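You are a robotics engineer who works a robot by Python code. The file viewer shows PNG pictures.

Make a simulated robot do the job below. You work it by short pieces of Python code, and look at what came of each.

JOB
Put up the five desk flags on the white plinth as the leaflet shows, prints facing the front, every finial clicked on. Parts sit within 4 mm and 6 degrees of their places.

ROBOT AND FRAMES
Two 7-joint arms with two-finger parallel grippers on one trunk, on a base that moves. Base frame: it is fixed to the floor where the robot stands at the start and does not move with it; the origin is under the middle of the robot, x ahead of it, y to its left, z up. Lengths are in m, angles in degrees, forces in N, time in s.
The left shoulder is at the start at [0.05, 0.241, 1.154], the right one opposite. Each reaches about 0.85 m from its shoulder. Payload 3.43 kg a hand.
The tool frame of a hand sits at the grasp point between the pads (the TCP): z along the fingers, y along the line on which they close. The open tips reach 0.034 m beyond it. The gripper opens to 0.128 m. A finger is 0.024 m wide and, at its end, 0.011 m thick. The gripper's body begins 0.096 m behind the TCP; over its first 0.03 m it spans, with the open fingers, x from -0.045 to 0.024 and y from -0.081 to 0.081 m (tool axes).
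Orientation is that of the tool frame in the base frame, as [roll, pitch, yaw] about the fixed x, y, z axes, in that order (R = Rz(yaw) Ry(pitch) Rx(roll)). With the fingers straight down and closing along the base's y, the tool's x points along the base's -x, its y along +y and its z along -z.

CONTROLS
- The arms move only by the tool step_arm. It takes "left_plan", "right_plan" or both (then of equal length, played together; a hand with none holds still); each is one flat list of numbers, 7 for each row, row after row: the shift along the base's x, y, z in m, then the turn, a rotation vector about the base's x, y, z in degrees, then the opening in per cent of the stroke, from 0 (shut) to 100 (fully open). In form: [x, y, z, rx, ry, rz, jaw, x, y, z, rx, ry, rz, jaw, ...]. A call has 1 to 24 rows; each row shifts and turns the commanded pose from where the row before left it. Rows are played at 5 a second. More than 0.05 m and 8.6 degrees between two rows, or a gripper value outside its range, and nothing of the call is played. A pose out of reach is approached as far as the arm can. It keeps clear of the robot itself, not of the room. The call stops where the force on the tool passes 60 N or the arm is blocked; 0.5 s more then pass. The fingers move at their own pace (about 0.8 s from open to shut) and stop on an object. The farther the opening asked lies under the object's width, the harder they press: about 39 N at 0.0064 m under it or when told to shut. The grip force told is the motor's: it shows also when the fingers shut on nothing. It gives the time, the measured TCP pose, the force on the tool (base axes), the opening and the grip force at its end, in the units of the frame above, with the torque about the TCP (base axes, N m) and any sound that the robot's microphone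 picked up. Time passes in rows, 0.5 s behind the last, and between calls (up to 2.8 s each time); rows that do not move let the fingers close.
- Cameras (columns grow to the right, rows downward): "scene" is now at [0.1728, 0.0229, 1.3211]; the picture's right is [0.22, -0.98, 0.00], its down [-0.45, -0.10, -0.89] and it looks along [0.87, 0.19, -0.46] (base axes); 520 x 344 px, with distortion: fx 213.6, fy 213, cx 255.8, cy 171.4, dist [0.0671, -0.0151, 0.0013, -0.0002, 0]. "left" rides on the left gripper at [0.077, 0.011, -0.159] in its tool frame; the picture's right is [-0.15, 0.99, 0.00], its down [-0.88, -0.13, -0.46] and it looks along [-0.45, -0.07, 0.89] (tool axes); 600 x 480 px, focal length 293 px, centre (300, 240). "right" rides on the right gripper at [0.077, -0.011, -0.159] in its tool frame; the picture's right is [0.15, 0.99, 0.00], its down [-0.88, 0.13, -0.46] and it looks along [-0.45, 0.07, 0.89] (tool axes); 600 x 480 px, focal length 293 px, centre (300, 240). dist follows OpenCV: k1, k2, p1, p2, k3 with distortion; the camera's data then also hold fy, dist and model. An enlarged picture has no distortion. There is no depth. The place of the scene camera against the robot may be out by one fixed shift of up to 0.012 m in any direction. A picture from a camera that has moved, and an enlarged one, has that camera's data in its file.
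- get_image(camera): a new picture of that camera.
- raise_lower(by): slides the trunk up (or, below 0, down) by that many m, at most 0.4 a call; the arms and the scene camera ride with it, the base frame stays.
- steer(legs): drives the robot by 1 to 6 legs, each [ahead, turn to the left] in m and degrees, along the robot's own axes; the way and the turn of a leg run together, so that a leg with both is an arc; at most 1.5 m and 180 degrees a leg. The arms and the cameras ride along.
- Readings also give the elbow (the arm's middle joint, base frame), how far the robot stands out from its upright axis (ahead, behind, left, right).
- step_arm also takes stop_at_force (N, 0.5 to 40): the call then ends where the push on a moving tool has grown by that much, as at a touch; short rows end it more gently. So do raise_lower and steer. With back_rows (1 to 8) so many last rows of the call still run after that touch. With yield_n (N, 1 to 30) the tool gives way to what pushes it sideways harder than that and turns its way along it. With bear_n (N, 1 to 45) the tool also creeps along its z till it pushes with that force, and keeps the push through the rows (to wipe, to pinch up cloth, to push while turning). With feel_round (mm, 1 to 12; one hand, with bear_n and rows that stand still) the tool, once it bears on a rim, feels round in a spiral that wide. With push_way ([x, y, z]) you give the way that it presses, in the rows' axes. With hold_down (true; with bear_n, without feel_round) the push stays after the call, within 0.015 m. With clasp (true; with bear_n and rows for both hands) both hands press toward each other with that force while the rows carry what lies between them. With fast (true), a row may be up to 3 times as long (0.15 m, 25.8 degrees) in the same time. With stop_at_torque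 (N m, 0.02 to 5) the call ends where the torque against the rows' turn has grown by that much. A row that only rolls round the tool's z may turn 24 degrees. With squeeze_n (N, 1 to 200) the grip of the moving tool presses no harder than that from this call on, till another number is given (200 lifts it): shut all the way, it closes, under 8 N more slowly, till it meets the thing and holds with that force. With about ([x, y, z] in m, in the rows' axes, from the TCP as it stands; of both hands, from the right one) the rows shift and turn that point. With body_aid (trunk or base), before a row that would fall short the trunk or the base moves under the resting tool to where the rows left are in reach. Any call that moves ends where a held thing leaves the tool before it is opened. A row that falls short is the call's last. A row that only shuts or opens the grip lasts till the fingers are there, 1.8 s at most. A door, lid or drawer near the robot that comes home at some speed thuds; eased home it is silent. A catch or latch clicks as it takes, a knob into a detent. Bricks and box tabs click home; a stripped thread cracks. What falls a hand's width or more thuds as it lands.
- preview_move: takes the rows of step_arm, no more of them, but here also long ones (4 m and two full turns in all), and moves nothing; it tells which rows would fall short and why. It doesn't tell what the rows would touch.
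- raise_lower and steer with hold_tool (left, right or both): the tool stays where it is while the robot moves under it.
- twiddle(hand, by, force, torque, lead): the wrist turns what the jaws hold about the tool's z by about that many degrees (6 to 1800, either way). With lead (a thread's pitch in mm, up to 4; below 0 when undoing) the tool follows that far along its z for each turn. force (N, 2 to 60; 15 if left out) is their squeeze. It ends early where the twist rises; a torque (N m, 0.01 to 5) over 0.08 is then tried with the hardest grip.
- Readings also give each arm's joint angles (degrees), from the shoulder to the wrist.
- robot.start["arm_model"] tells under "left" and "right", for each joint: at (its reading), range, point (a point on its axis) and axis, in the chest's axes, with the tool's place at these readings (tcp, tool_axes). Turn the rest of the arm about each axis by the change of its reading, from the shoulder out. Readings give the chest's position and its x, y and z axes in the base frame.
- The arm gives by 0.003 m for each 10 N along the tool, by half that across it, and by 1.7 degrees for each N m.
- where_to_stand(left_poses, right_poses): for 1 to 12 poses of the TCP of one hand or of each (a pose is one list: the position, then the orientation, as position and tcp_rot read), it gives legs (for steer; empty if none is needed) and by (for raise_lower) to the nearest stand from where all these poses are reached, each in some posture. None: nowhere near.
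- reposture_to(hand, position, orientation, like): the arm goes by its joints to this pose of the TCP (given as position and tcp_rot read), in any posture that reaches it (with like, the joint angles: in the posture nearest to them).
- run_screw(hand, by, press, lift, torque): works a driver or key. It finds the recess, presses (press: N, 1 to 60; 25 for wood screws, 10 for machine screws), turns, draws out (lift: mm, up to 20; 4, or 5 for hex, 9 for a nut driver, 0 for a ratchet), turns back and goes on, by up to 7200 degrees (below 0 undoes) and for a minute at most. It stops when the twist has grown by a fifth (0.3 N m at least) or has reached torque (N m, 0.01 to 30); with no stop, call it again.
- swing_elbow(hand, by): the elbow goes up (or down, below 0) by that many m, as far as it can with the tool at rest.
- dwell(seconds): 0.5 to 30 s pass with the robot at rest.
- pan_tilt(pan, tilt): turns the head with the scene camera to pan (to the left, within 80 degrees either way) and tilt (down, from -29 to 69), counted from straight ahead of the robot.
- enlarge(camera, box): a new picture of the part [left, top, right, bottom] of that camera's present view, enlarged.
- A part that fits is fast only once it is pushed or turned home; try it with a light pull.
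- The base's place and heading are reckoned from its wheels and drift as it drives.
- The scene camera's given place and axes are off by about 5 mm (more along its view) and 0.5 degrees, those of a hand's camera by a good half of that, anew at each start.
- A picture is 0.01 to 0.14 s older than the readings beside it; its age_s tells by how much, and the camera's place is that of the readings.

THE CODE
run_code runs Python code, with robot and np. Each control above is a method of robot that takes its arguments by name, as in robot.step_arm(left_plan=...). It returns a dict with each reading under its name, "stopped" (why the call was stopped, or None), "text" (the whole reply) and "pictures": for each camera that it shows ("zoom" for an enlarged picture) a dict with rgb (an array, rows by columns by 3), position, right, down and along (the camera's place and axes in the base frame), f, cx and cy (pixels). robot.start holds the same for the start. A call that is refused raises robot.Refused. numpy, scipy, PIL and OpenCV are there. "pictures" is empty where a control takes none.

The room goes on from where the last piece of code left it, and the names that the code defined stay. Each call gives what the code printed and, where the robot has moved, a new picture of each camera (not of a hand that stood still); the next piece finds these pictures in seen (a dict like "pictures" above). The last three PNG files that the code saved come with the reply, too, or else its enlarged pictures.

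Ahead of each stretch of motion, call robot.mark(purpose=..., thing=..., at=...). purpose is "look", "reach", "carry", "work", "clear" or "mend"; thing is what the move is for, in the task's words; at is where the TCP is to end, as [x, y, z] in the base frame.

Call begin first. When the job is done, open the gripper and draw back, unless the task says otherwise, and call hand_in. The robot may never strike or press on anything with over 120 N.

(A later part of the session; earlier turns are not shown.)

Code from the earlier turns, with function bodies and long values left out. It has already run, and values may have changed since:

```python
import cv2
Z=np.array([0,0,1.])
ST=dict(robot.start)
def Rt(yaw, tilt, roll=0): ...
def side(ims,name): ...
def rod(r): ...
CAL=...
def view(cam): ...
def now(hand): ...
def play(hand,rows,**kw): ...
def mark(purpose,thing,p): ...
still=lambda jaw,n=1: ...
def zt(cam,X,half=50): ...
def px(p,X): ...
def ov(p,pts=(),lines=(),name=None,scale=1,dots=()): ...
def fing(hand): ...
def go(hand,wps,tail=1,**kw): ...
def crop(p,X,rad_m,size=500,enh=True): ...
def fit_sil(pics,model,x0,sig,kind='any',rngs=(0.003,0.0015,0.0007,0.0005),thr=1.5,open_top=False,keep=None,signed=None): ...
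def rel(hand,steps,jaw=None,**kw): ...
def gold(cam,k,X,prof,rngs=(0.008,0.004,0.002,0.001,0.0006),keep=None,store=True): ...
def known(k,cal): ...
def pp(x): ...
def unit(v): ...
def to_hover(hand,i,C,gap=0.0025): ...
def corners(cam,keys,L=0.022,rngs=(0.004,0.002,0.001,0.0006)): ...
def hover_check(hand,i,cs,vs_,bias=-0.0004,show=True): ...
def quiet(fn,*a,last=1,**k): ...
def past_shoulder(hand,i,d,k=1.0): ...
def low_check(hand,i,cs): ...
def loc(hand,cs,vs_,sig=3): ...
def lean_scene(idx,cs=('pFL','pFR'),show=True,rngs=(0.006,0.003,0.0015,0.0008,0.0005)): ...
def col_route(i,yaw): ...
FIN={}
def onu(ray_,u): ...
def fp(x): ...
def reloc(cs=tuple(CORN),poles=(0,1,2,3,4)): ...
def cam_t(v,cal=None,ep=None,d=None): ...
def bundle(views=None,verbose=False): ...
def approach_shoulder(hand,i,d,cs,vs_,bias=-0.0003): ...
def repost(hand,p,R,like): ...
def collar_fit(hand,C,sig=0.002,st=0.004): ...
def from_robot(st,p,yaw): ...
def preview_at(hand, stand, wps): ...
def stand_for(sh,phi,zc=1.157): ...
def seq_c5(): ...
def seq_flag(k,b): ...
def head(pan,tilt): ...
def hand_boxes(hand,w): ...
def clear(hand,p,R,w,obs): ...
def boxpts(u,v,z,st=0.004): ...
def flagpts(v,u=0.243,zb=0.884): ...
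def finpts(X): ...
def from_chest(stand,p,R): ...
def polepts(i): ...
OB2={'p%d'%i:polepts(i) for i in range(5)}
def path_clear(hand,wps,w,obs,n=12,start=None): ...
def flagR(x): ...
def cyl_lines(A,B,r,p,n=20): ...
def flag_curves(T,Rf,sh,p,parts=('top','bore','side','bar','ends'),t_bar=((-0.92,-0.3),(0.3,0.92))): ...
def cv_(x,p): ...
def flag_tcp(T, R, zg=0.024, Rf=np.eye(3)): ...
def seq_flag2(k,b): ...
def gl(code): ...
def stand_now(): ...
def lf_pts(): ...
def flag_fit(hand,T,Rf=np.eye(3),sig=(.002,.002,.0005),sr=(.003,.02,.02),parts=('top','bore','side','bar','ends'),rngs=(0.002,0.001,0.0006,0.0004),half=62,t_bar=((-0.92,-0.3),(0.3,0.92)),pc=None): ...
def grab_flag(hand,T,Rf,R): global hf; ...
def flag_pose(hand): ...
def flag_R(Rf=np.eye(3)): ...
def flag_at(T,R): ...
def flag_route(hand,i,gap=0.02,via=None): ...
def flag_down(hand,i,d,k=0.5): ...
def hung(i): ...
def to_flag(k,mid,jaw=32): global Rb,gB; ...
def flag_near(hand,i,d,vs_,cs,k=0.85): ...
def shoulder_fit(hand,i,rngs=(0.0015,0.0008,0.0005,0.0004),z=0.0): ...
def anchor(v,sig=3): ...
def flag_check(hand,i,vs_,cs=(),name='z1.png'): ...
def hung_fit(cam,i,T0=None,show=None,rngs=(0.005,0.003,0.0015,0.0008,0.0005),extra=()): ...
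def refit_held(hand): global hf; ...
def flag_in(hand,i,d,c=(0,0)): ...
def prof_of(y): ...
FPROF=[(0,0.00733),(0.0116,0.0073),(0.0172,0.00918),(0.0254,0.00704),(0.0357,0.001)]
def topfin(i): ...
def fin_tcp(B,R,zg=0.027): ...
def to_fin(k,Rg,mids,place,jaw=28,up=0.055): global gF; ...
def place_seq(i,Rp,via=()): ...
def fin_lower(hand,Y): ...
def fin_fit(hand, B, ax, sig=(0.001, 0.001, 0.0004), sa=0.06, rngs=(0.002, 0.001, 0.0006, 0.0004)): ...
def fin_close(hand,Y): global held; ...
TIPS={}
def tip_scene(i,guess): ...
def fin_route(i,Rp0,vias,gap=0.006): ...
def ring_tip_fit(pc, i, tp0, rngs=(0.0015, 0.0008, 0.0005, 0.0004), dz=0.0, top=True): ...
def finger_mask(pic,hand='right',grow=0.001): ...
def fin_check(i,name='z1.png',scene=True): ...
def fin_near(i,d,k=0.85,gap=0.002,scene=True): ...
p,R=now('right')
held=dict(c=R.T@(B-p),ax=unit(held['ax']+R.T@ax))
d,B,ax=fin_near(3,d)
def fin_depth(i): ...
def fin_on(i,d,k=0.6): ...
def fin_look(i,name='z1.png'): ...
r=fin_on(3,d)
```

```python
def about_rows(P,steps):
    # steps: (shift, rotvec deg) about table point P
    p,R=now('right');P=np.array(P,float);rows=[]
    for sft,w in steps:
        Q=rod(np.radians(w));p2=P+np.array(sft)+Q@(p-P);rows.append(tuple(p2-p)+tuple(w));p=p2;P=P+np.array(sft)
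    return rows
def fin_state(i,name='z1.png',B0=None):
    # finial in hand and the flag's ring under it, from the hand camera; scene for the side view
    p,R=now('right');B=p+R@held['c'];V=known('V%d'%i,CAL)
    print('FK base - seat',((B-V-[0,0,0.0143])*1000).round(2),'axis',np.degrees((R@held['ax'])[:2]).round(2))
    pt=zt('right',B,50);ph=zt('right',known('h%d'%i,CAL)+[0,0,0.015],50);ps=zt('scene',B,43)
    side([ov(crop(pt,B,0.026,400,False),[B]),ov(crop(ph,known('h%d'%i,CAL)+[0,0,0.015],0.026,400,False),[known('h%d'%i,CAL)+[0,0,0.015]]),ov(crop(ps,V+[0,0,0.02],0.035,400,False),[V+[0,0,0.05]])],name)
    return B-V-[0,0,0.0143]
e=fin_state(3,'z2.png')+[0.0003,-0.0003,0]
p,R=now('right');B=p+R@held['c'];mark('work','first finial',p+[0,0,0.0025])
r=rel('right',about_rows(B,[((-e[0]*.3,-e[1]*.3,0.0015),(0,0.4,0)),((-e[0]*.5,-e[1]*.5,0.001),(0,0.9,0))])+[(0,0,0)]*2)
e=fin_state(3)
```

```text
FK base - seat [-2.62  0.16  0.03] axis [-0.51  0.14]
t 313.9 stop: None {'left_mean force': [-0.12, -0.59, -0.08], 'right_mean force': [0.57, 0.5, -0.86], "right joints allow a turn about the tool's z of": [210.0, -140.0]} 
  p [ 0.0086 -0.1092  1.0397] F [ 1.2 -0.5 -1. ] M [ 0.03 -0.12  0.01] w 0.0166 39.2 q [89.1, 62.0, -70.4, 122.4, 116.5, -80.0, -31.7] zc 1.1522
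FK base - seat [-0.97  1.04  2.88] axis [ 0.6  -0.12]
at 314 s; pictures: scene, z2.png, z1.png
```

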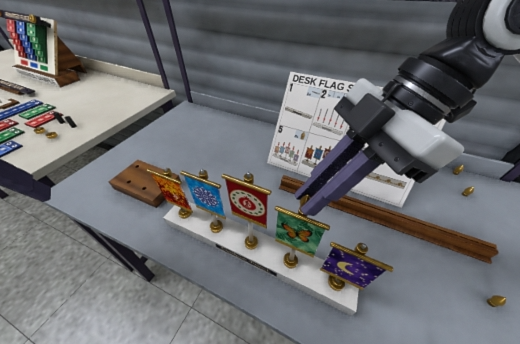

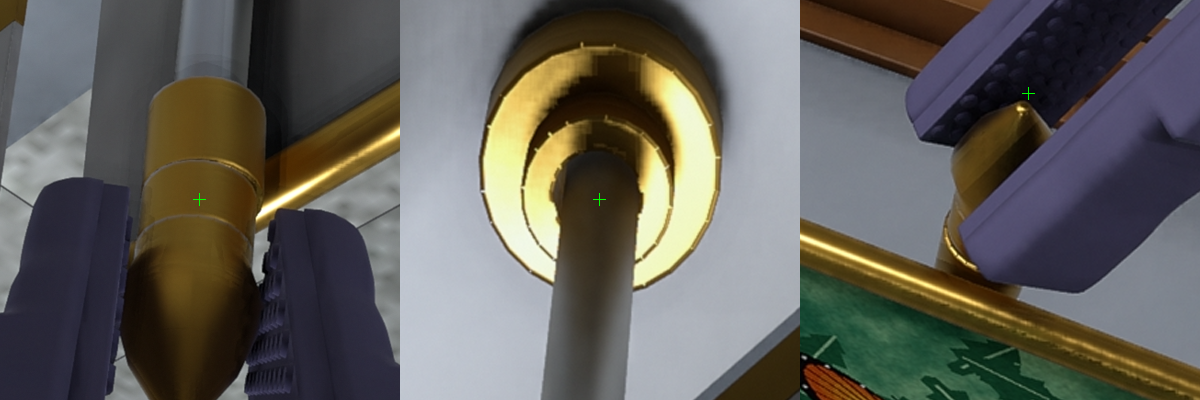

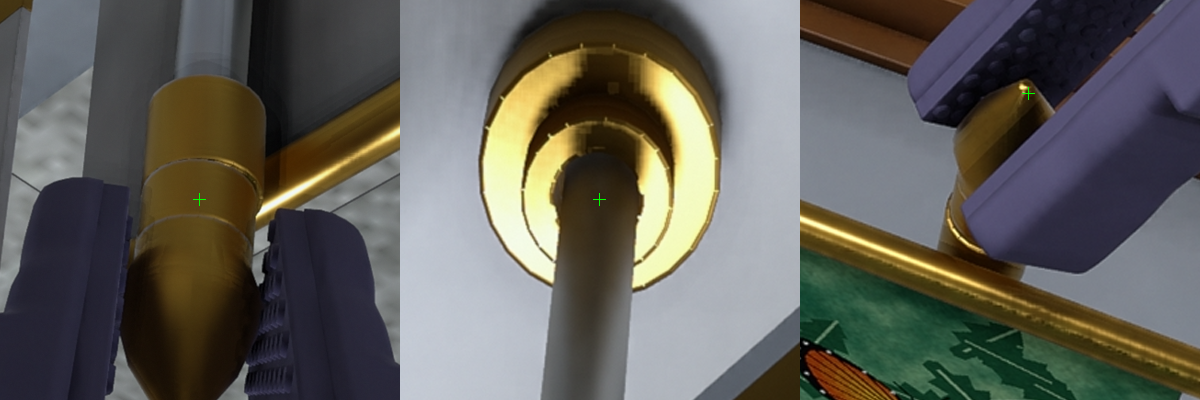

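```python
r=rel('right',[(0.0003,-0.0006,-0.0015),(0,0,-0.001),(0,0,-0.001),(0,0,0)],stop_at_force=3)
e=fin_state(3,'z2.png')
if e[2]<0.0008:
    p,R=now('right');mark('clear','first finial',p+[0,0,0.05])
    r=play('right',still(28,2))
    def top_fit(cam,i,store=None):
        V=known('V%d'%i,CAL);H=known('h%d'%i,CAL)-[0,0,0.03];B0=V+[0,0,0.0143];pc=zt(cam,B0+[0,0,0.015],43 if cam=='scene' else 50)
        def model(x):
            B=B0+x;return (B,unit(B-H),FPROF)
        x,info=fit_sil([pc],model,[-0.001,0,0],[.005,.005,.0003],kind='gold',rngs=(0.004,0.002,0.001,0.0005),thr=2,keep=lambda p_,X3,uv:X3[:,2]>B0[2]+0.012)
        print(cam,'finial',i,'off',(x*1000).round(2),info);return x,pc
    x_,pc=top_fit('right',3)
    ov(crop(pc,known('V3',CAL)+[0,0,0.025],0.03,450,False),dots=pc['dots'],name='z1.png')
```

```text
t 315.0 stop: None {"right joints allow a turn about the tool's z of": [210.0, -140.0]} 
  p [ 0.0097 -0.1098  1.0366] F [0.7 1.1 2.2] M [ 0.17 -0.09  0.  ] w 0.0166 39.4 q [88.5, 62.3, -70.5, 122.3, 116.4, -79.7, -32.2] zc 1.1522
FK base - seat [-0.14  0.47 -0.19] axis [ 0.92 -0.17]
t 315.9 stop: None {'left_mean force': [0.01, 0.04, 0.14], 'right_mean force': [0.13, 0.12, 1.17], "right joints allow a turn about the tool's z of": [210.0, -140.0]} 
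  p [ 0.0089 -0.1102  1.0359] F [0.2 0.8 0. ] M [0.01 0.02 0.  ] w 0.0356 0.1 q [88.4, 62.4, -70.5, 122.5, 116.4, -79.6, -32.2] zc 1.1522
right finial 3 off [-0.86  0.55  0.  ] [(186, 0.04)]
at 316 s; pictures: scene, right, z2.png, z1.png
```

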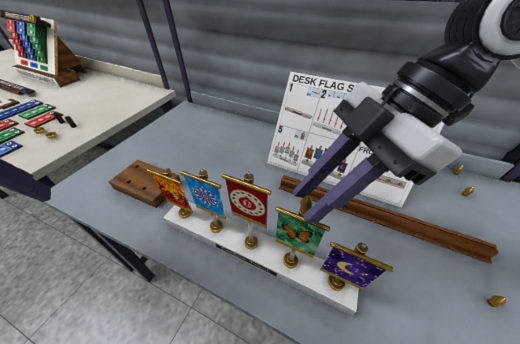

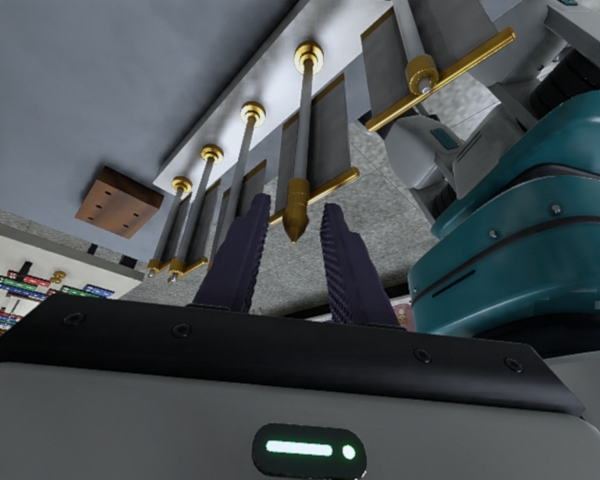

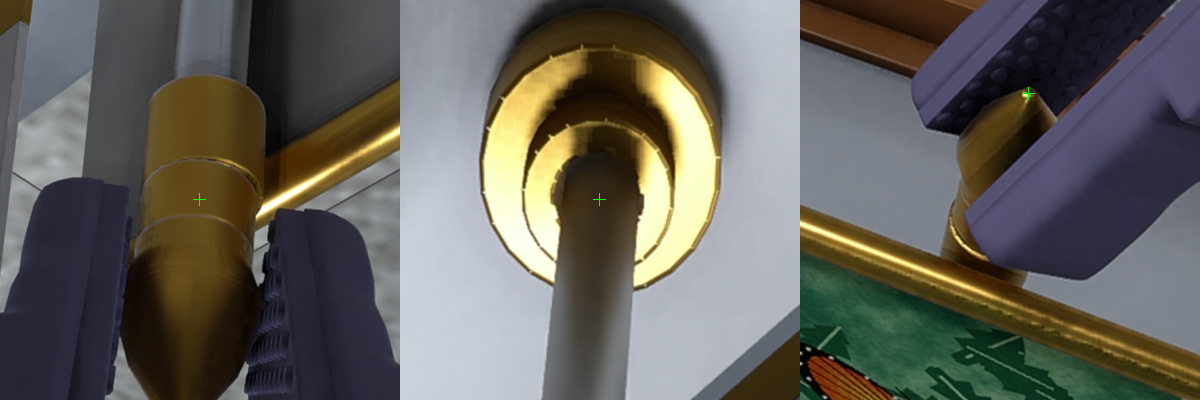

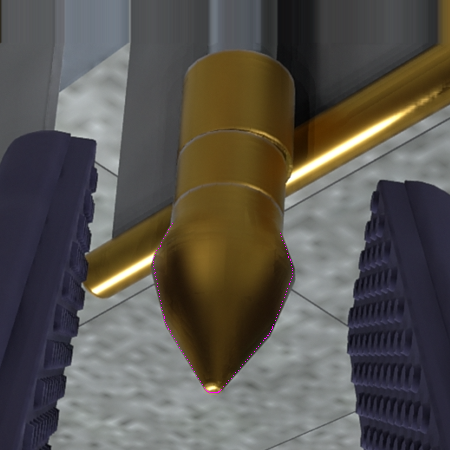

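```python
OB2['top3']=topfin(3)
for yaw,tilt in((165,35),(160,38)):
    Rg=Rt(yaw,tilt,180);Rp=Rt(155,tilt,180)
    wps,ok=to_fin('f3',Rg,[((0.07,-0.2,1.06),0.4),((0.03,-0.34,0.97),0.85)],place_seq(4,Rp,[((0.03,-0.29,1.0),Rp)]),up=0.045)
```

```text
every row is in reach
[(0.007, 'top3', 'tip-1', np.float64(0.0)), (0.018, 'top3', 'tip-1', np.float64(0.0)), (0.043, 'hung4', 'tip-1', np.float64(0.73)), (0.061, 'hung4', 'tip-1', np.float64(0.0)), (0.079, 'f2', 'cam', np.float64(1.0)), (0.065, 'f2', 'cam', np.float64(1.0))]
every row is in reach
[(0.007, 'top3', 'tip-1', np.float64(0.0)), (0.018, 'top3', 'tip-1', np.float64(0.0)), (0.045, 'hung4', 'tip-1', np.float64(0.73)), (0.06, 'hung4', 'tip-1', np.float64(0.0)), (0.062, 'f2', 'cam', np.float64(1.0)), (0.047, 'f2', 'cam', np.float64(1.0))]
at 316 s; pictures: scene
```

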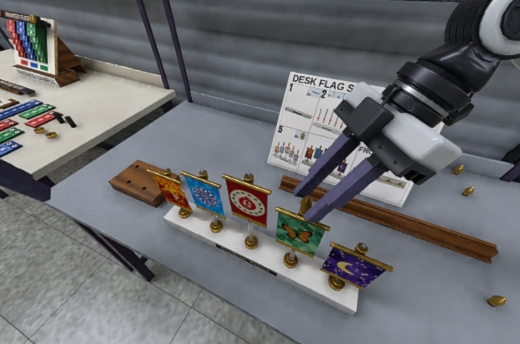

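```python
Rg=Rt(165,35,180);Rp=Rt(155,35,180)
wps,ok=to_fin('f3',Rg,[((0.07,-0.2,1.06),0.4),((0.03,-0.34,0.97),0.85)],place_seq(4,Rp,[((0.03,-0.29,1.0),Rp)]),up=0.045)
mark('reach','second finial',gF)
r=go('right',wps,rnd=0.025,tail=2)
Y,pc=gold('right','f3',FIN['f3'],FPROF,store=False)
ov(crop(pc,Y+[0,0,0.017],0.04,450,False),[Y],fing('right'),dots=pc['dots'],name='z2.png')
p,R=now('right');print((fin_tcp(Y,R)-p)*1000)
quiet(lambda:(corners('scene',('pFL','pFR')),anchor(view('scene'),1)),last=1)
x_,pc=top_fit('scene',3);ov(crop(pc,known('V3',CAL)+[0,0,0.025],0.04,450,False),dots=pc['dots'],name='z1.png')
```

```text
every row is in reach
[(0.007, 'top3', 'tip-1', np.float64(0.0)), (0.018, 'top3', 'tip-1', np.float64(0.0)), (0.043, 'hung4', 'tip-1', np.float64(0.73)), (0.061, 'hung4', 'tip-1', np.float64(0.0)), (0.079, 'f2', 'cam', np.float64(1.0)), (0.065, 'f2', 'cam', np.float64(1.0))]
t 319.6 stop: None {'left_mean force': [0.07, -0.42, -0.35], 'right_mean force': [-0.29, -0.04, -0.14], "right joints allow a turn about the tool's z of": [290.0, -50.0]} 
  p [-0.0512 -0.3815  0.8176] F [ 0.2 -1.  -0.6] M [-0.01 -0.04  0.02] w 0.0356 0.1 q [57.9, 101.1, -93.1, 126.6, 109.1, -70.8, -117.3] zc 1.1506
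  rows 18 err mm [-0.6 -0.8 -0.2] deg [ 0.08 -0.14 -0.18]
right f3 [-0.0653 -0.3757  0.7605] [(265, 0.06)]
[  0.7752   1.7077 -17.7249]
scene pFR [-0.07  0.07] (38, 38, 0.01) True
scene finial 3 off [-0.43 -0.34 -0.28] [(152, 0.18)]
at 320 s; pictures: scene, right, z2.png, z1.png
```

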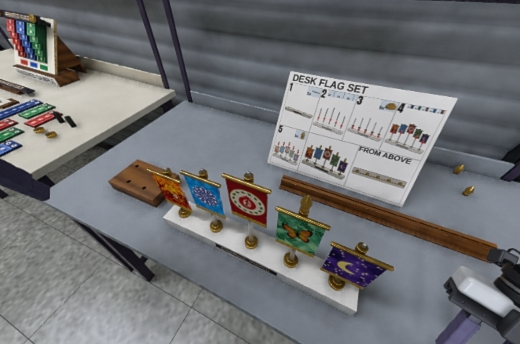

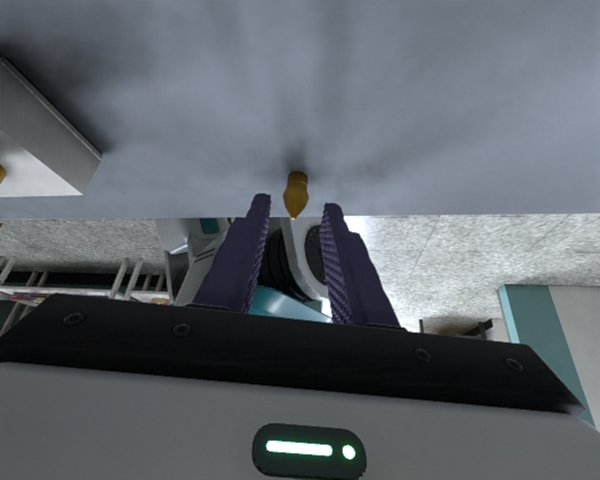

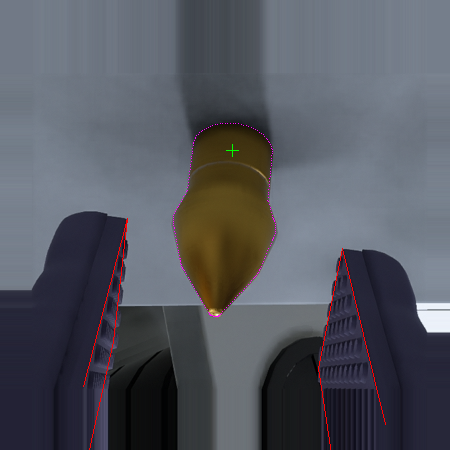

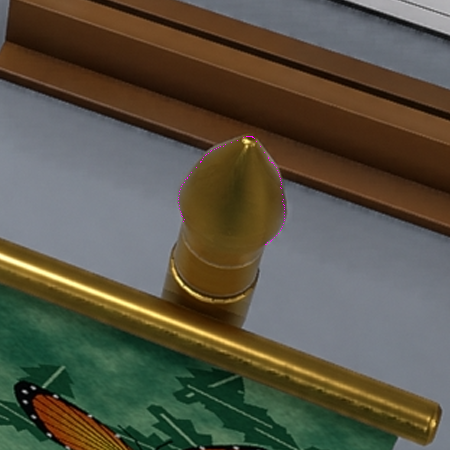

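```python
Y,c=fin_lower('right',Y)
if abs(c[1])<0.0009:
    fin_close('right',Y)
    OB2.pop('f3');wps,ok=fin_route(4,Rt(155,35,180),[((0.03,-0.29,1.02),0.6)])
```

```text
t 320.5 stop: None {"right joints allow a turn about the tool's z of": [290.0, -50.0]} 
  p [-0.049  -0.3794  0.7994] F [ 0.2  0.4 -0.1] M [-0.    0.02  0.  ] w 0.0356 0.1 q [56.5, 98.5, -94.6, 124.5, 107.8, -68.2, -117.7] zc 1.1506
right f [-0.0648 -0.3762  0.7605] [(270, 0.06)]
ridge in tool [-0.77  1.02 26.94]
at 321 s; pictures: scene, right, z2.png
```

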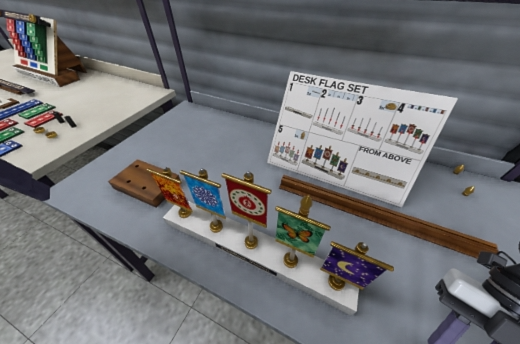

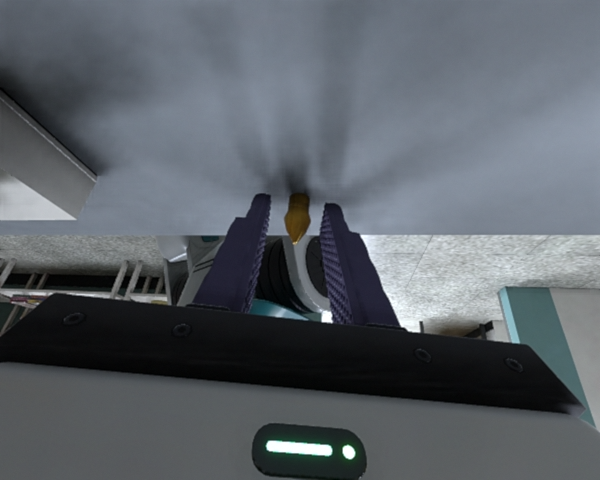

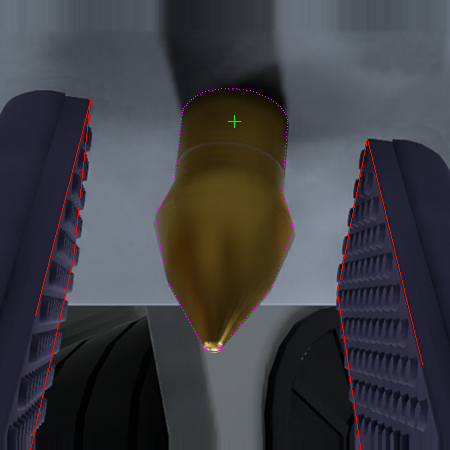

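```python
def fin_close(hand,Y,c=None):
    global held
    p,R=now(hand)
    if c is not None and abs(c[1])>0.0005:
        s_=R[:,1]*c[1]*0.8;r=rel(hand,[(s_[0],s_[1],s_[2],0,0,0,24),(0,0,0,0,0,0,0)])
    else: r=play(hand,still(0,1))
    p,R=now(hand);Y=Y-R[:,1]*((Y-p)@R[:,1]+0.0001)
    B,ax,pc=fin_fit(hand,Y,Z,sig=(.001,.001,.0003))
    held=dict(c=R.T@(B-p),ax=R.T@ax);print('ridge in tool',(R.T@(B+0.0172*ax-p)*1000).round(2),'axis',np.degrees(ax[:2]).round(2))
    ov(crop(pc,B+[0,0,0.017],0.028,500,False),[B],dots=pc['dots'],name='z2.png')
fin_close('right',Y,c)
OB2.pop('f3');wps,ok=fin_route(4,Rt(155,35,180),[((0.03,-0.29,1.02),0.6)])
```

```text
t 321.5 stop: None {"right joints allow a turn about the tool's z of": [290.0, -50.0]} 
  p [-0.0502 -0.3798  0.7998] F [ 0.1  0.9 -0.4] M [ 0.02 -0.03  0.  ] w 0.0165 39.4 q [56.4, 98.7, -94.6, 124.7, 107.8, -68.1, -117.7] zc 1.1506
fin fit [-0.57  0.17  0.16] [0.08 0.07] [(253, 0.06)]
ridge in tool [-0.31 -0.15 26.91] axis [0.08 0.07]
every row is in reach
[(0.065, 'f2', 'cam', np.float64(0.0)), (0.036, 'hung4', 'tip-1', np.float64(0.82)), (0.047, 'hung4', 'tip-1', np.float64(0.55)), (0.02, 'hung4', 'tip-1', np.float64(1.0))]
at 322 s; pictures: scene, right, z2.png
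```

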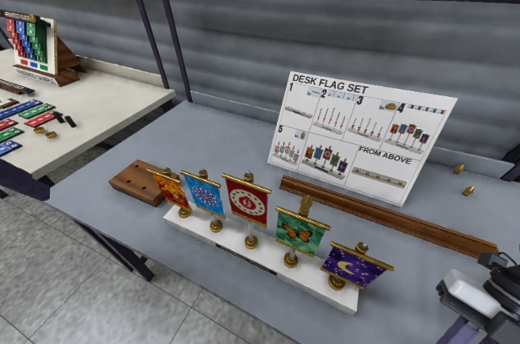

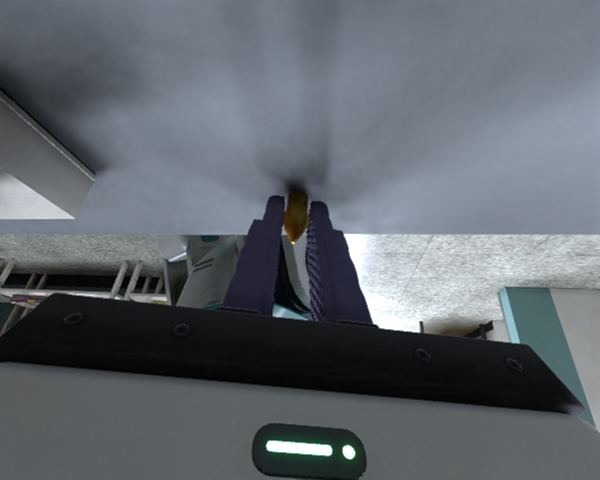

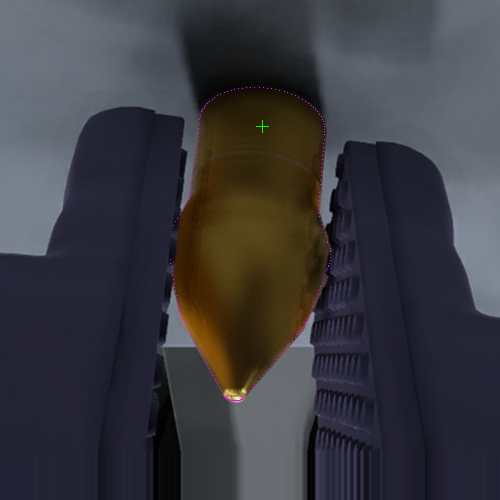

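```python
wps,ok=fin_route(4,Rt(155,35,180),[((0.025,-0.31,1.02),0.6)],gap=0.005)
mark('carry','second finial',wps[-1][0]-[0,0,0.014])
r=go('right',wps,tail=2,vmax=0.04,vend=0.003,rnd=0.03)
d,B,ax=fin_check(4)
```

```text
every row is in reach
[(0.065, 'f2', 'cam', np.float64(0.0)), (0.051, 'hung4', 'tip-1', np.float64(0.82)), (0.047, 'hung3', 'tip-1', np.float64(1.0)), (0.019, 'hung4', 'tip-1', np.float64(1.0))]
t 324.8 stop: None {'left_mean force': [-0.36, -0.43, -0.28], 'right_mean force': [-0.03, 0.27, -0.02], "right joints allow a turn about the tool's z of": [250.0, -100.0]} 
  p [ 0.0114 -0.203   1.0138] F [ 1.  -0.3 -0.1] M [-0.02 -0.    0.  ] w 0.0164 39.2 q [80.0, 72.9, -68.0, 118.8, 127.2, -92.4, -71.8] zc 1.1539
  rows 16 err mm [-0.5  0.1  0.8] deg [-0.13  0.15  0.34]
tip/ring [-0.41  0.55] [(68, 68, 0.058)]
scene pFR [0.07 0.  ] (38, 38, 0.02) True
fit [-0.88  0.32 -0.71] -0.04 [(212, 0.06), (153, 0.24)]
base - tip [-0.87 -0.35  5.14] held-only [-0.27 -0.59  5.85] axis [-0.77  0.42]
at 325 s; pictures: scene, right, z1.png
```

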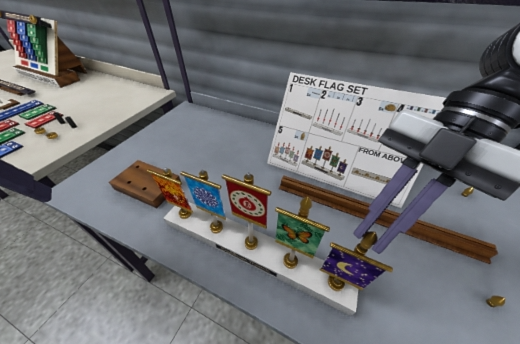

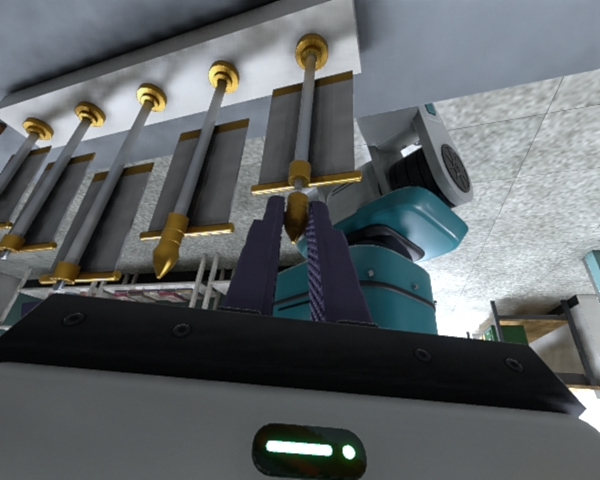

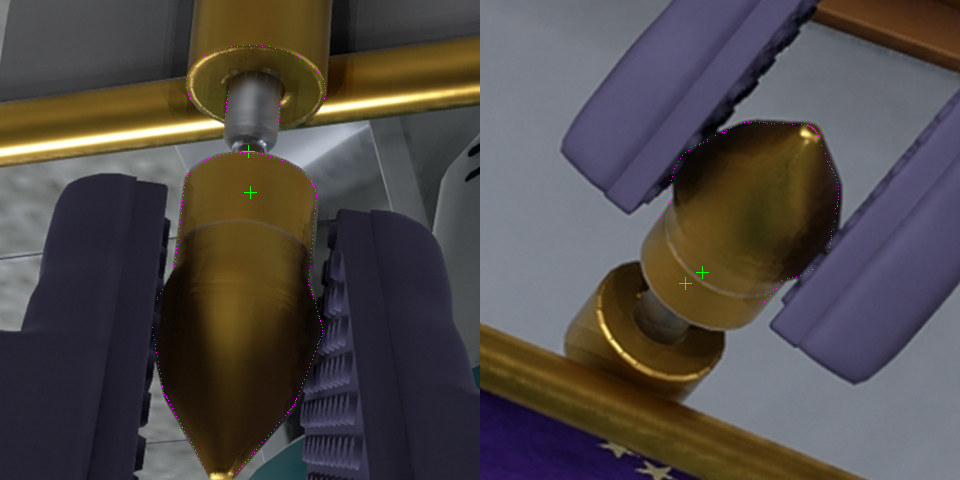

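```python
p,R=now('right');held=dict(c=R.T@(B-p)*0.7+held['c']*0.3,ax=held['ax'])
def fin_on(i,d,k=0.7):
    h=max(d[2]-0.001,0.0003)
    rows=[(-d[0]*k,-d[1]*k,-h*0.6),(0,0,-h*0.4),(0,0,-0.0015),(0,0,-0.002),(0,0,-0.002),(0,0,-0.002),(0,0,-0.0015),(0,0,-0.0015),(0,0,-0.001),(0,0,-0.001),(0,0,0)]
    r=rel('right',rows,stop_at_force=3);fin_depth(i);print('HEARD',r.get('heard'));return r
mark('work','second finial',p-[0,0,0.0145])
r=fin_on(4,d);e=fin_state(4)
```

```text
t 327.2 stop: stopped in row 10 (right hand): the force on the tool changed by as much as was asked; the commanded pose now lies on the row's line, as far along as the tool got {"right joints allow a turn about the tool's z of": [250.0, -100.0], 'heard': 'snap', 'stopped in row 10 (right hand)': "the force on the tool changed by as much as was asked; the commanded pose now lies on the row's line, as far along as the tool got"} 
  p [ 0.0118 -0.2021  1.0001] F [-0.3  0.1 -0.3] M [ 0.   -0.1   0.01] w 0.0164 38.8 q [78.2, 73.1, -68.6, 119.2, 125.5, -90.9, -72.9] zc 1.1539
base - tip (FK) [-0.55  0.99 -8.39]
HEARD snap
FK base - seat [-2.66  1.02  0.31] axis [-0.03  0.13]
at 327 s; pictures: scene, right, z1.png
```

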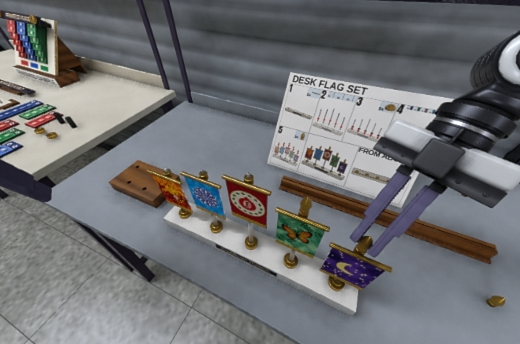

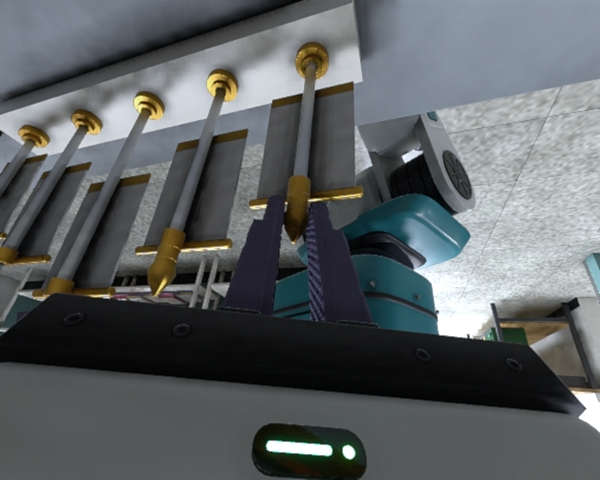

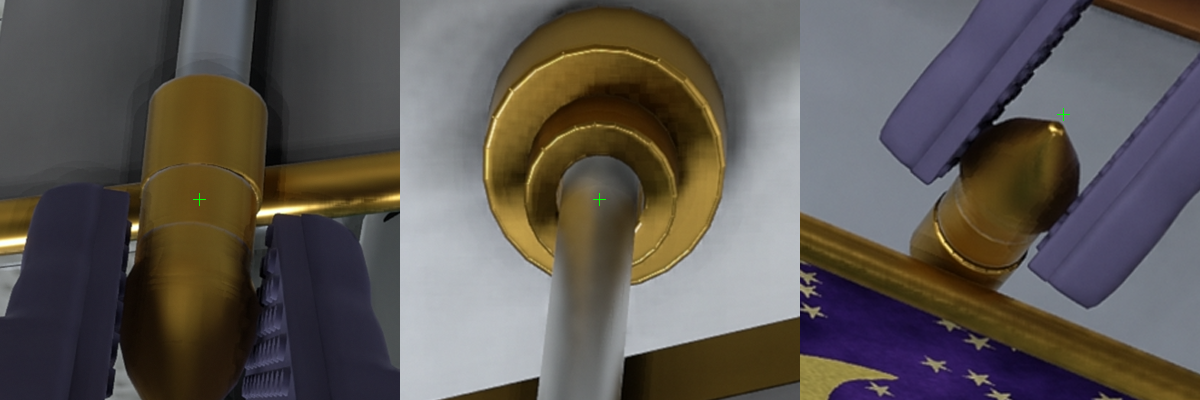

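```python
def fin_pull(i,e,aim_ax=0.7):
    p,R=now('right');B=p+R@held['c'];a=np.degrees((R@held['ax'])[:2]);ry=aim_ax-a[0];rx=a[1]*0.7
    r=rel('right',about_rows(B,[((-e[0]*.3,-e[1]*.3,0.0015),(rx*.4,ry*.4,0)),((-e[0]*.5,-e[1]*.5,0.001),(rx*.6,ry*.6,0))])+[(0,0,0)]*2)
    return fin_state(i)
e=fin_pull(4,e+[0.0004,-0.0005,0])
```

```text
t 328.1 stop: None {'left_mean force': [-0.29, -0.16, 0.1], 'right_mean force': [0.53, 0.28, -0.98], "right joints allow a turn about the tool's z of": [250.0, -100.0]} 
  p [ 0.0144 -0.2028  1.0024] F [ 1.4 -0.1 -0.6] M [ 0.06 -0.14 -0.02] w 0.0164 39.4 q [78.2, 73.0, -68.4, 118.3, 126.1, -91.5, -73.3] zc 1.1539
FK base - seat [-0.5   0.4   2.76] axis [0.53 0.08]
at 328 s; pictures: scene, z1.png
```

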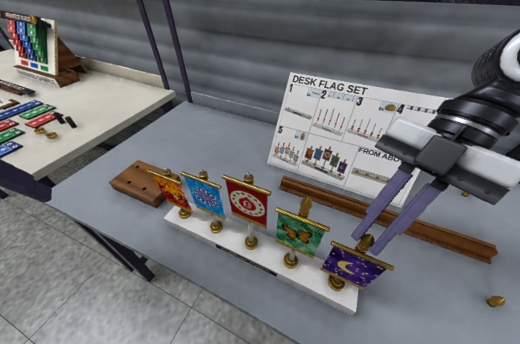

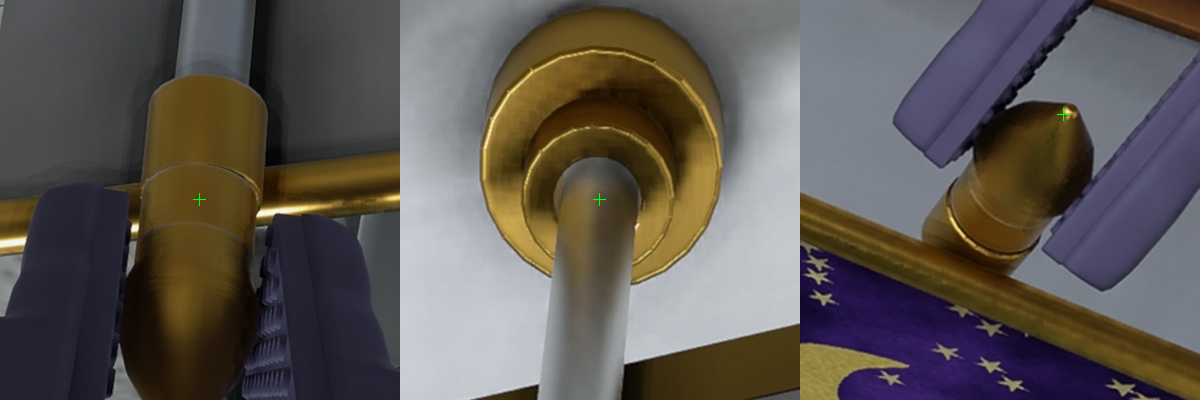

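```python
def fin_release(i,e,nm):
    h=e[2]+0.0004
    r=rel('right',[(-e[0]*0.3,-e[1]*0.5,-h*0.5),(0,0,-h*0.3),(0,0,-h*0.2),(0,0,0)],stop_at_force=3)
    p,R=now('right');e=p+R@held['c']-known('V%d'%i,CAL)-[0,0,0.0143];print((e*1000).round(2))
    if e[2]<0.001:
        mark('clear',nm,p+[0,0,0.045]);r=play('right',still(28,1))
        x_,pc=top_fit('right',i);ov(crop(pc,known('V%d'%i,CAL)+[0,0,0.025],0.03,400,False),dots=pc['dots'],name='z1.png');OB2['top%d'%i]=topfin(i);return True
    return False
if fin_release(4,e,'second finial'):
    for yaw in(110,90):
        Rg=Rt(yaw,25,180);Rp=Rt(75,25,180)
        wps,ok=to_fin('f2',Rg,[((0.09,-0.33,1.02),0.5)],place_seq(0,Rp,[((0.14,-0.25,1.03),Rg),((0.11,0.12,1.07),Rp)]),up=0.045)
    g=fin_tcp(known('V0',CAL)+[0,0,0.014],Rp);print(clear('right',g,Rp,0.036,{k:OB2[k] for k in('p1','p2','hung1','hung2')}))
```

```text
t 329.3 stop: None {"right joints allow a turn about the tool's z of": [250.0, -100.0]} 
  p [ 0.0152 -0.2026  1.    ] F [ 0.7  0.5 -1.1] M [-0.   -0.08  0.03] w 0.0164 39.4 q [77.9, 73.0, -68.6, 118.1, 125.9, -91.3, -73.6] zc 1.1539
[0.23 0.56 0.37]
t 330.1 stop: None {'left_mean force': [0.29, -0.07, -0.14], 'right_mean force': [-0.27, -0.04, -0.23], "right joints allow a turn about the tool's z of": [250.0, -100.0]} 
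  p [ 0.0152 -0.2026  1.    ] F [ 0.7 -0.1  0.3] M [0.01 0.02 0.02] w 0.0353 0.1 q [77.9, 73.0, -68.6, 118.1, 125.9, -91.3, -73.7] zc 1.1539
right finial 4 off [-0.49  0.42  0.18] [(185, 0.05)]
every row is in reach
[(0.007, 'top4', 'tip1', np.float64(0.0)), (0.017, 'top4', 'tip-1', np.float64(0.0)), (0.092, 'rack', 'tip-1', np.float64(1.0)), (0.048, 'rack', 'fin-1', np.float64(1.0)), (0.043, 'rack', 'fin-1', np.float64(0.73))]
every row is in reach
[(0.007, 'top4', 'tip1', np.float64(0.0)), (0.017, 'top4', 'tip-1', np.float64(0.0)), (0.092, 'rack', 'tip-1', np.float64(1.0)), (0.054, 'rack', 'fin-1', np.float64(1.0)), (0.049, 'rack', 'fin-1', np.float64(0.82))]
{'p1': (0.054, 'fin-1'), 'p2': (0.04, 'cam'), 'hung1': (0.028, 'fin-1'), 'hung2': (0.048, 'cam')}
at 330 s; pictures: scene, right, z1.png
```

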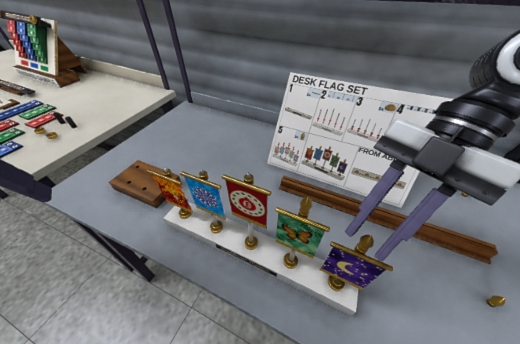

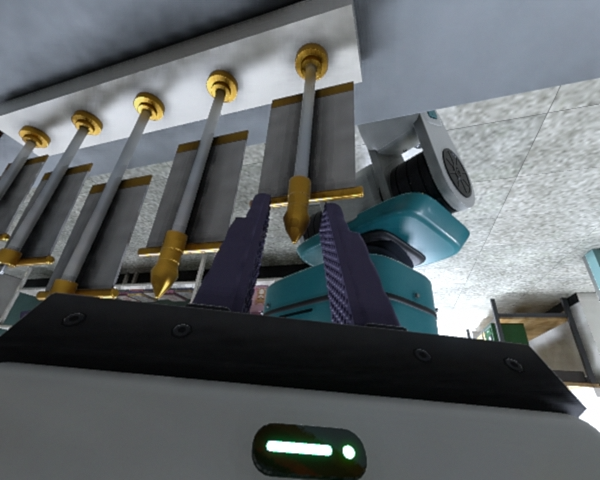

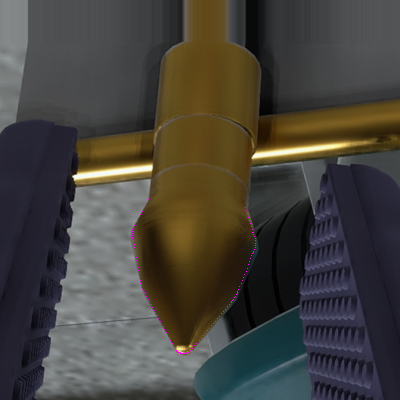

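```python
Rg=Rt(105,25,180);Rp=Rt(75,25,180)
wps,ok=to_fin('f2',Rg,[((0.09,-0.33,1.02),0.5)],place_seq(0,Rp,[((0.14,-0.25,1.03),Rg),((0.11,0.12,1.07),Rp)]),up=0.045)
if ok:
    mark('reach','third finial',gF)
    r=go('right',wps,rnd=0.025,tail=2)
    Y,pc=gold('right','f2',FIN['f2'],FPROF,store=False)
    ov(crop(pc,Y+[0,0,0.017],0.04,450,False),[Y],fing('right'),dots=pc['dots'],name='z2.png')
    p,R=now('right');print((fin_tcp(Y,R)-p)*1000)
    quiet(lambda:(corners('scene',('pFL','pFR')),anchor(view('scene'),1)),last=1)
    x_,pc=top_fit('scene',4);ov(crop(pc,known('V4',CAL)+[0,0,0.025],0.04,450,False),dots=pc['dots'],name='z1.png')
```

```text
every row is in reach
[(0.007, 'top4', 'tip1', np.float64(0.0)), (0.017, 'top4', 'tip-1', np.float64(0.0)), (0.092, 'rack', 'tip-1', np.float64(1.0)), (0.049, 'rack', 'fin-1', np.float64(1.0)), (0.043, 'rack', 'fin-1', np.float64(1.0))]
t 333.6 stop: None {'left_mean force': [-0.35, 0.28, -0.21], 'right_mean force': [-0.31, 0.16, -0.27], "right joints allow a turn about the tool's z of": [300.0, -70.0]} 
  p [ 0.1211 -0.5027  0.8186] F [ 0.3  0.3 -0.2] M [ 0.01 -0.03  0.  ] w 0.0353 0.1 q [74.2, 111.9, -103.9, 97.4, 120.8, -63.0, -100.8] zc 1.1555
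  rows 17 err mm [-0.8  0.2 -1.5] deg [-0.12  0.2  -0.15]
right f2 [ 0.119  -0.4919  0.7605] [(251, 0.1)]
[  0.8875  -0.0997 -16.4481]
scene pFR [0.01 0.04] (38, 38, 0.01) True
scene finial 4 off [-0.29 -0.11 -0.43] [(154, 0.11)]
at 334 s; pictures: scene, right, z2.png, z1.png
```

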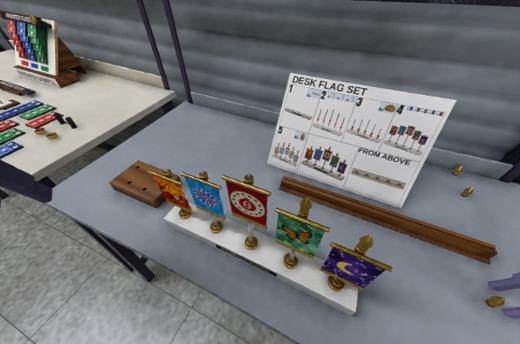

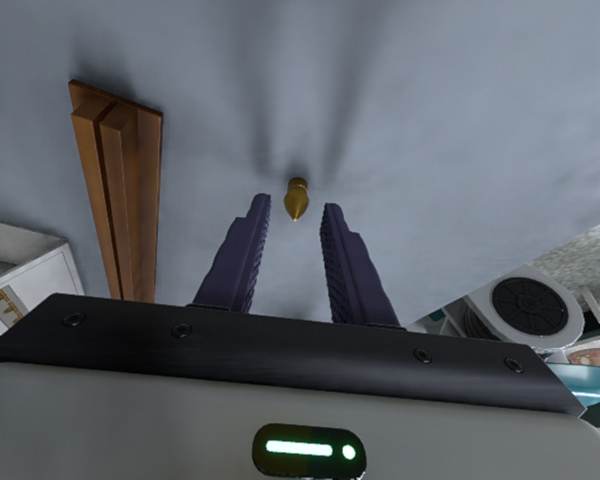

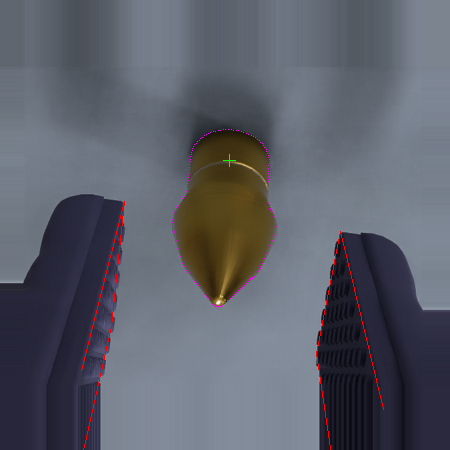

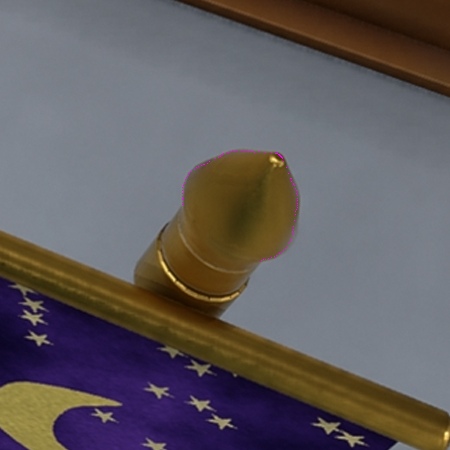

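```python
Y,c=fin_lower('right',Y)
if abs(c[1])<0.0025:
    fin_close('right',Y,c)
    OB2.pop('f2')
    TIPS[0],pc=quiet(tip_scene,0,TIPS[0],last=1)
    wps,ok=fin_route(0,Rt(75,25,180),[((0.14,-0.27,1.02),0.3),((0.11,0.12,1.07),0.9)],gap=0.005)
```

```text
t 334.7 stop: None {"right joints allow a turn about the tool's z of": [300.0, -70.0]} 
  p [ 0.1221 -0.5026  0.8018] F [ 0.2 -0.7 -0.1] M [ 0.    0.   -0.01] w 0.0353 0.0 q [74.0, 110.1, -106.7, 95.9, 121.7, -60.3, -102.5] zc 1.1555
right f [ 0.1189 -0.4917  0.7605] [(259, 0.07)]
ridge in tool [-0.14  0.19 26.67]
t 335.5 stop: None {'left_mean force': [-0.02, 0.21, 0.08], 'right_mean force': [0.31, 0.0, 0.01], "right joints allow a turn about the tool's z of": [300.0, -70.0]} 
  p [ 0.1222 -0.5026  0.8018] F [ 0.6 -0.8  0.1] M [ 0.    0.   -0.02] w 0.0173 38.7 q [74.0, 110.1, -106.7, 95.9, 121.7, -60.3, -102.4] zc 1.1555
fin fit [-0.01  0.29 -0.25] [ 0.  -0.5] [(251, 0.07)]
ridge in tool [-0.34 -0.1  27.04] axis [ 0.  -0.5]
tip 0 [-1.95 -0.47  0.  ]
every row is in reach
[(0.054, 'rack', 'fin-1', np.float64(0.0)), (0.082, 'rack', 'tip-1', np.float64(0.0)), (0.069, 'hung2', 'fin1', np.float64(0.73)), (0.047, 'hung1', 'tip1', np.float64(0.73)), (0.021, 'hung0', 'tip-1', np.float64(1.0))]
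at 336 s; pictures: scene, right, z2.png
```

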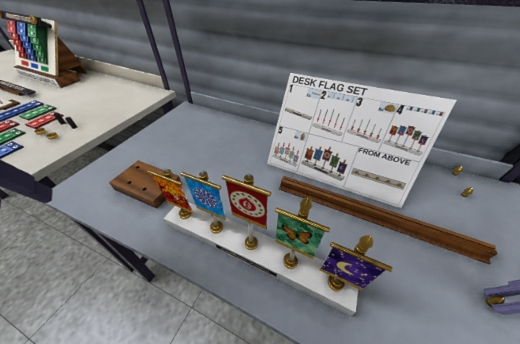

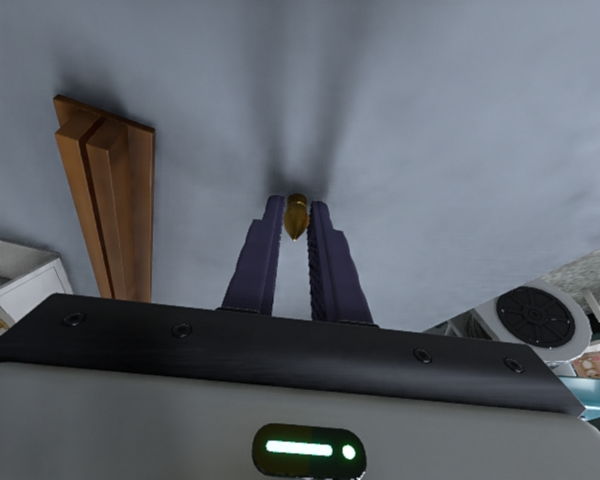

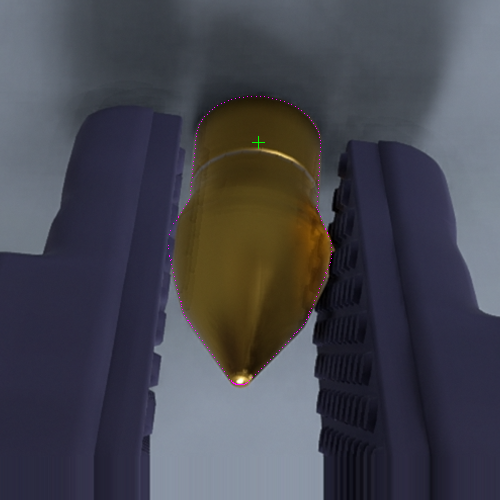

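```python
p,R=now('right');held['ax']=R.T@Z
wps,ok=fin_route(0,Rt(75,25,180),[((0.14,-0.27,1.03),0.3),((0.11,0.14,1.07),0.9)],gap=0.006)
mark('carry','third finial',wps[-1][0]-[0,0,0.015])
r=go('right',wps,tail=2,vmax=0.045,vend=0.003,rnd=0.04)
d,B,ax=fin_check(0)
```

```text
every row is in reach
[(0.054, 'rack', 'fin-1', np.float64(0.0)), (0.082, 'rack', 'tip-1', np.float64(0.0)), (0.07, 'hung2', 'fin1', np.float64(0.73)), (0.051, 'hung1', 'tip1', np.float64(0.73)), (0.022, 'hung0', 'tip-1', np.float64(1.0))]
t 340.8 stop: None {"right joints allow a turn about the tool's z of": [150.0, -210.0]} 
  p [-0.0066  0.1814  1.0202] F [ 0.3 -0.6  0. ] M [-0.    0.02 -0.01] w 0.0173 38.7 q [93.1, 4.1, -78.6, 84.0, 76.6, -82.1, 38.4] zc 1.151
t 341.5 stop: None {'left_mean force': [-0.28, 0.16, 0.25], 'right_mean force': [-0.53, -0.03, 0.11], "right joints allow a turn about the tool's z of": [150.0, -210.0]} 
  p [-0.0058  0.1821  1.0173] F [ 0.1  0.9 -0.6] M [-0.01  0.01  0.03] w 0.0173 38.5 q [92.8, 4.1, -78.8, 83.9, 76.3, -81.8, 38.1] zc 1.1511
  rows 27 err mm [-0.7 -2.4  0.9] deg [ 0.08 -0.08  0.08]
tip/ring [ 0.15 -0.27] [(63, 68, 0.092)]
scene pFR [-0.07 -0.03] (38, 38, 0.01) True
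fit [ 0.    0.33 -0.42] -0.19 [(257, 0.09), (56, 0.11)]
base - tip [-0.74 -2.02  6.47] held-only [-0.81 -2.03  6.88] axis [-0.3   1.01]
at 342 s; pictures: scene, right, z1.png
```

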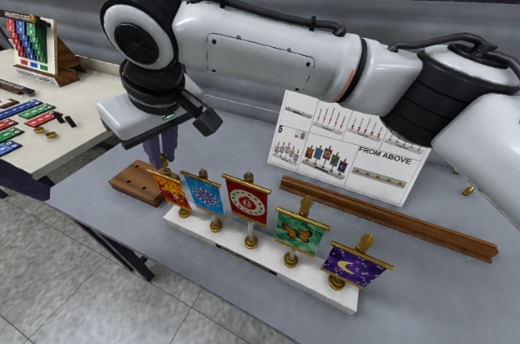

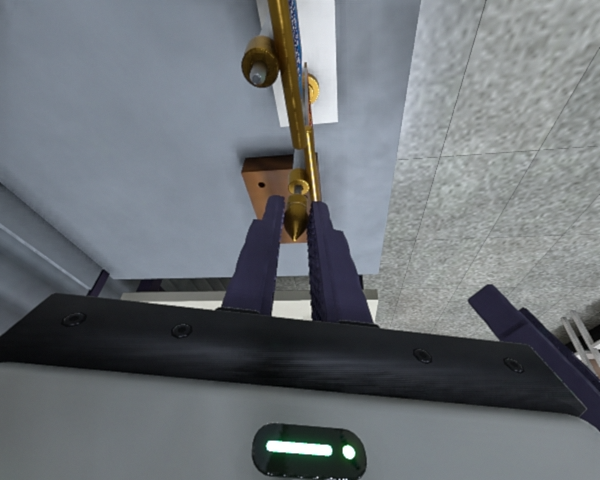

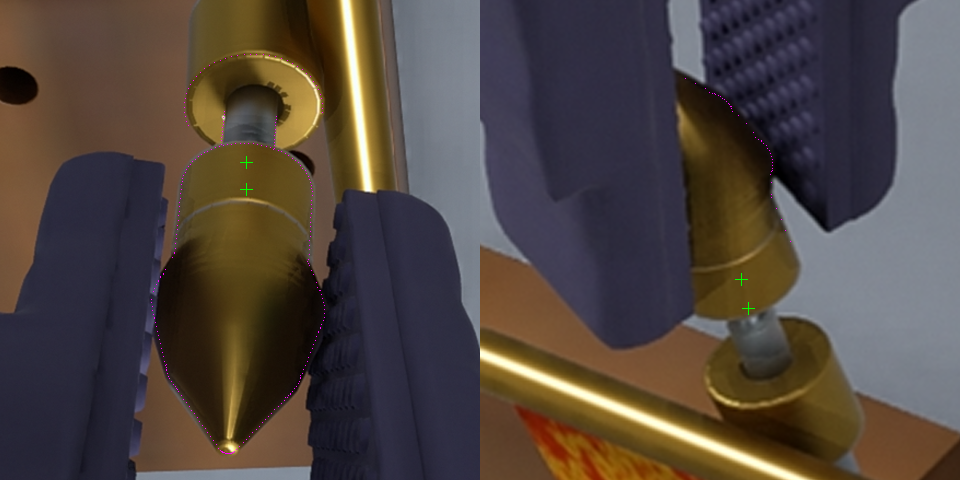

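```python
d,B,ax=fin_near(0,d,k=0.8)
if np.linalg.norm(d[:2])<0.001:
    p,R=now('right');mark('work','third finial',p-[0,0,d[2]+0.009])
    r=fin_on(0,d);e=fin_state(0,'z2.png')
```

```text
t 342.2 stop: None {"right joints allow a turn about the tool's z of": [150.0, -210.0]} 
  p [-0.004   0.1846  1.0128] F [ 0.9 -0.2 -0.3] M [ 0.05 -0.04 -0.01] w 0.0173 39.1 q [92.3, 3.9, -79.0, 83.3, 75.9, -81.3, 37.7] zc 1.151
fit [ 0.05  0.54 -0.62] -0.18 [(252, 0.1), (55, 0.12)]
base - tip [1.2  0.25 1.79] held-only [1.11 0.03 2.42] axis [-0.15  0.91]
at 342 s; pictures: scene, right, z1.png
```

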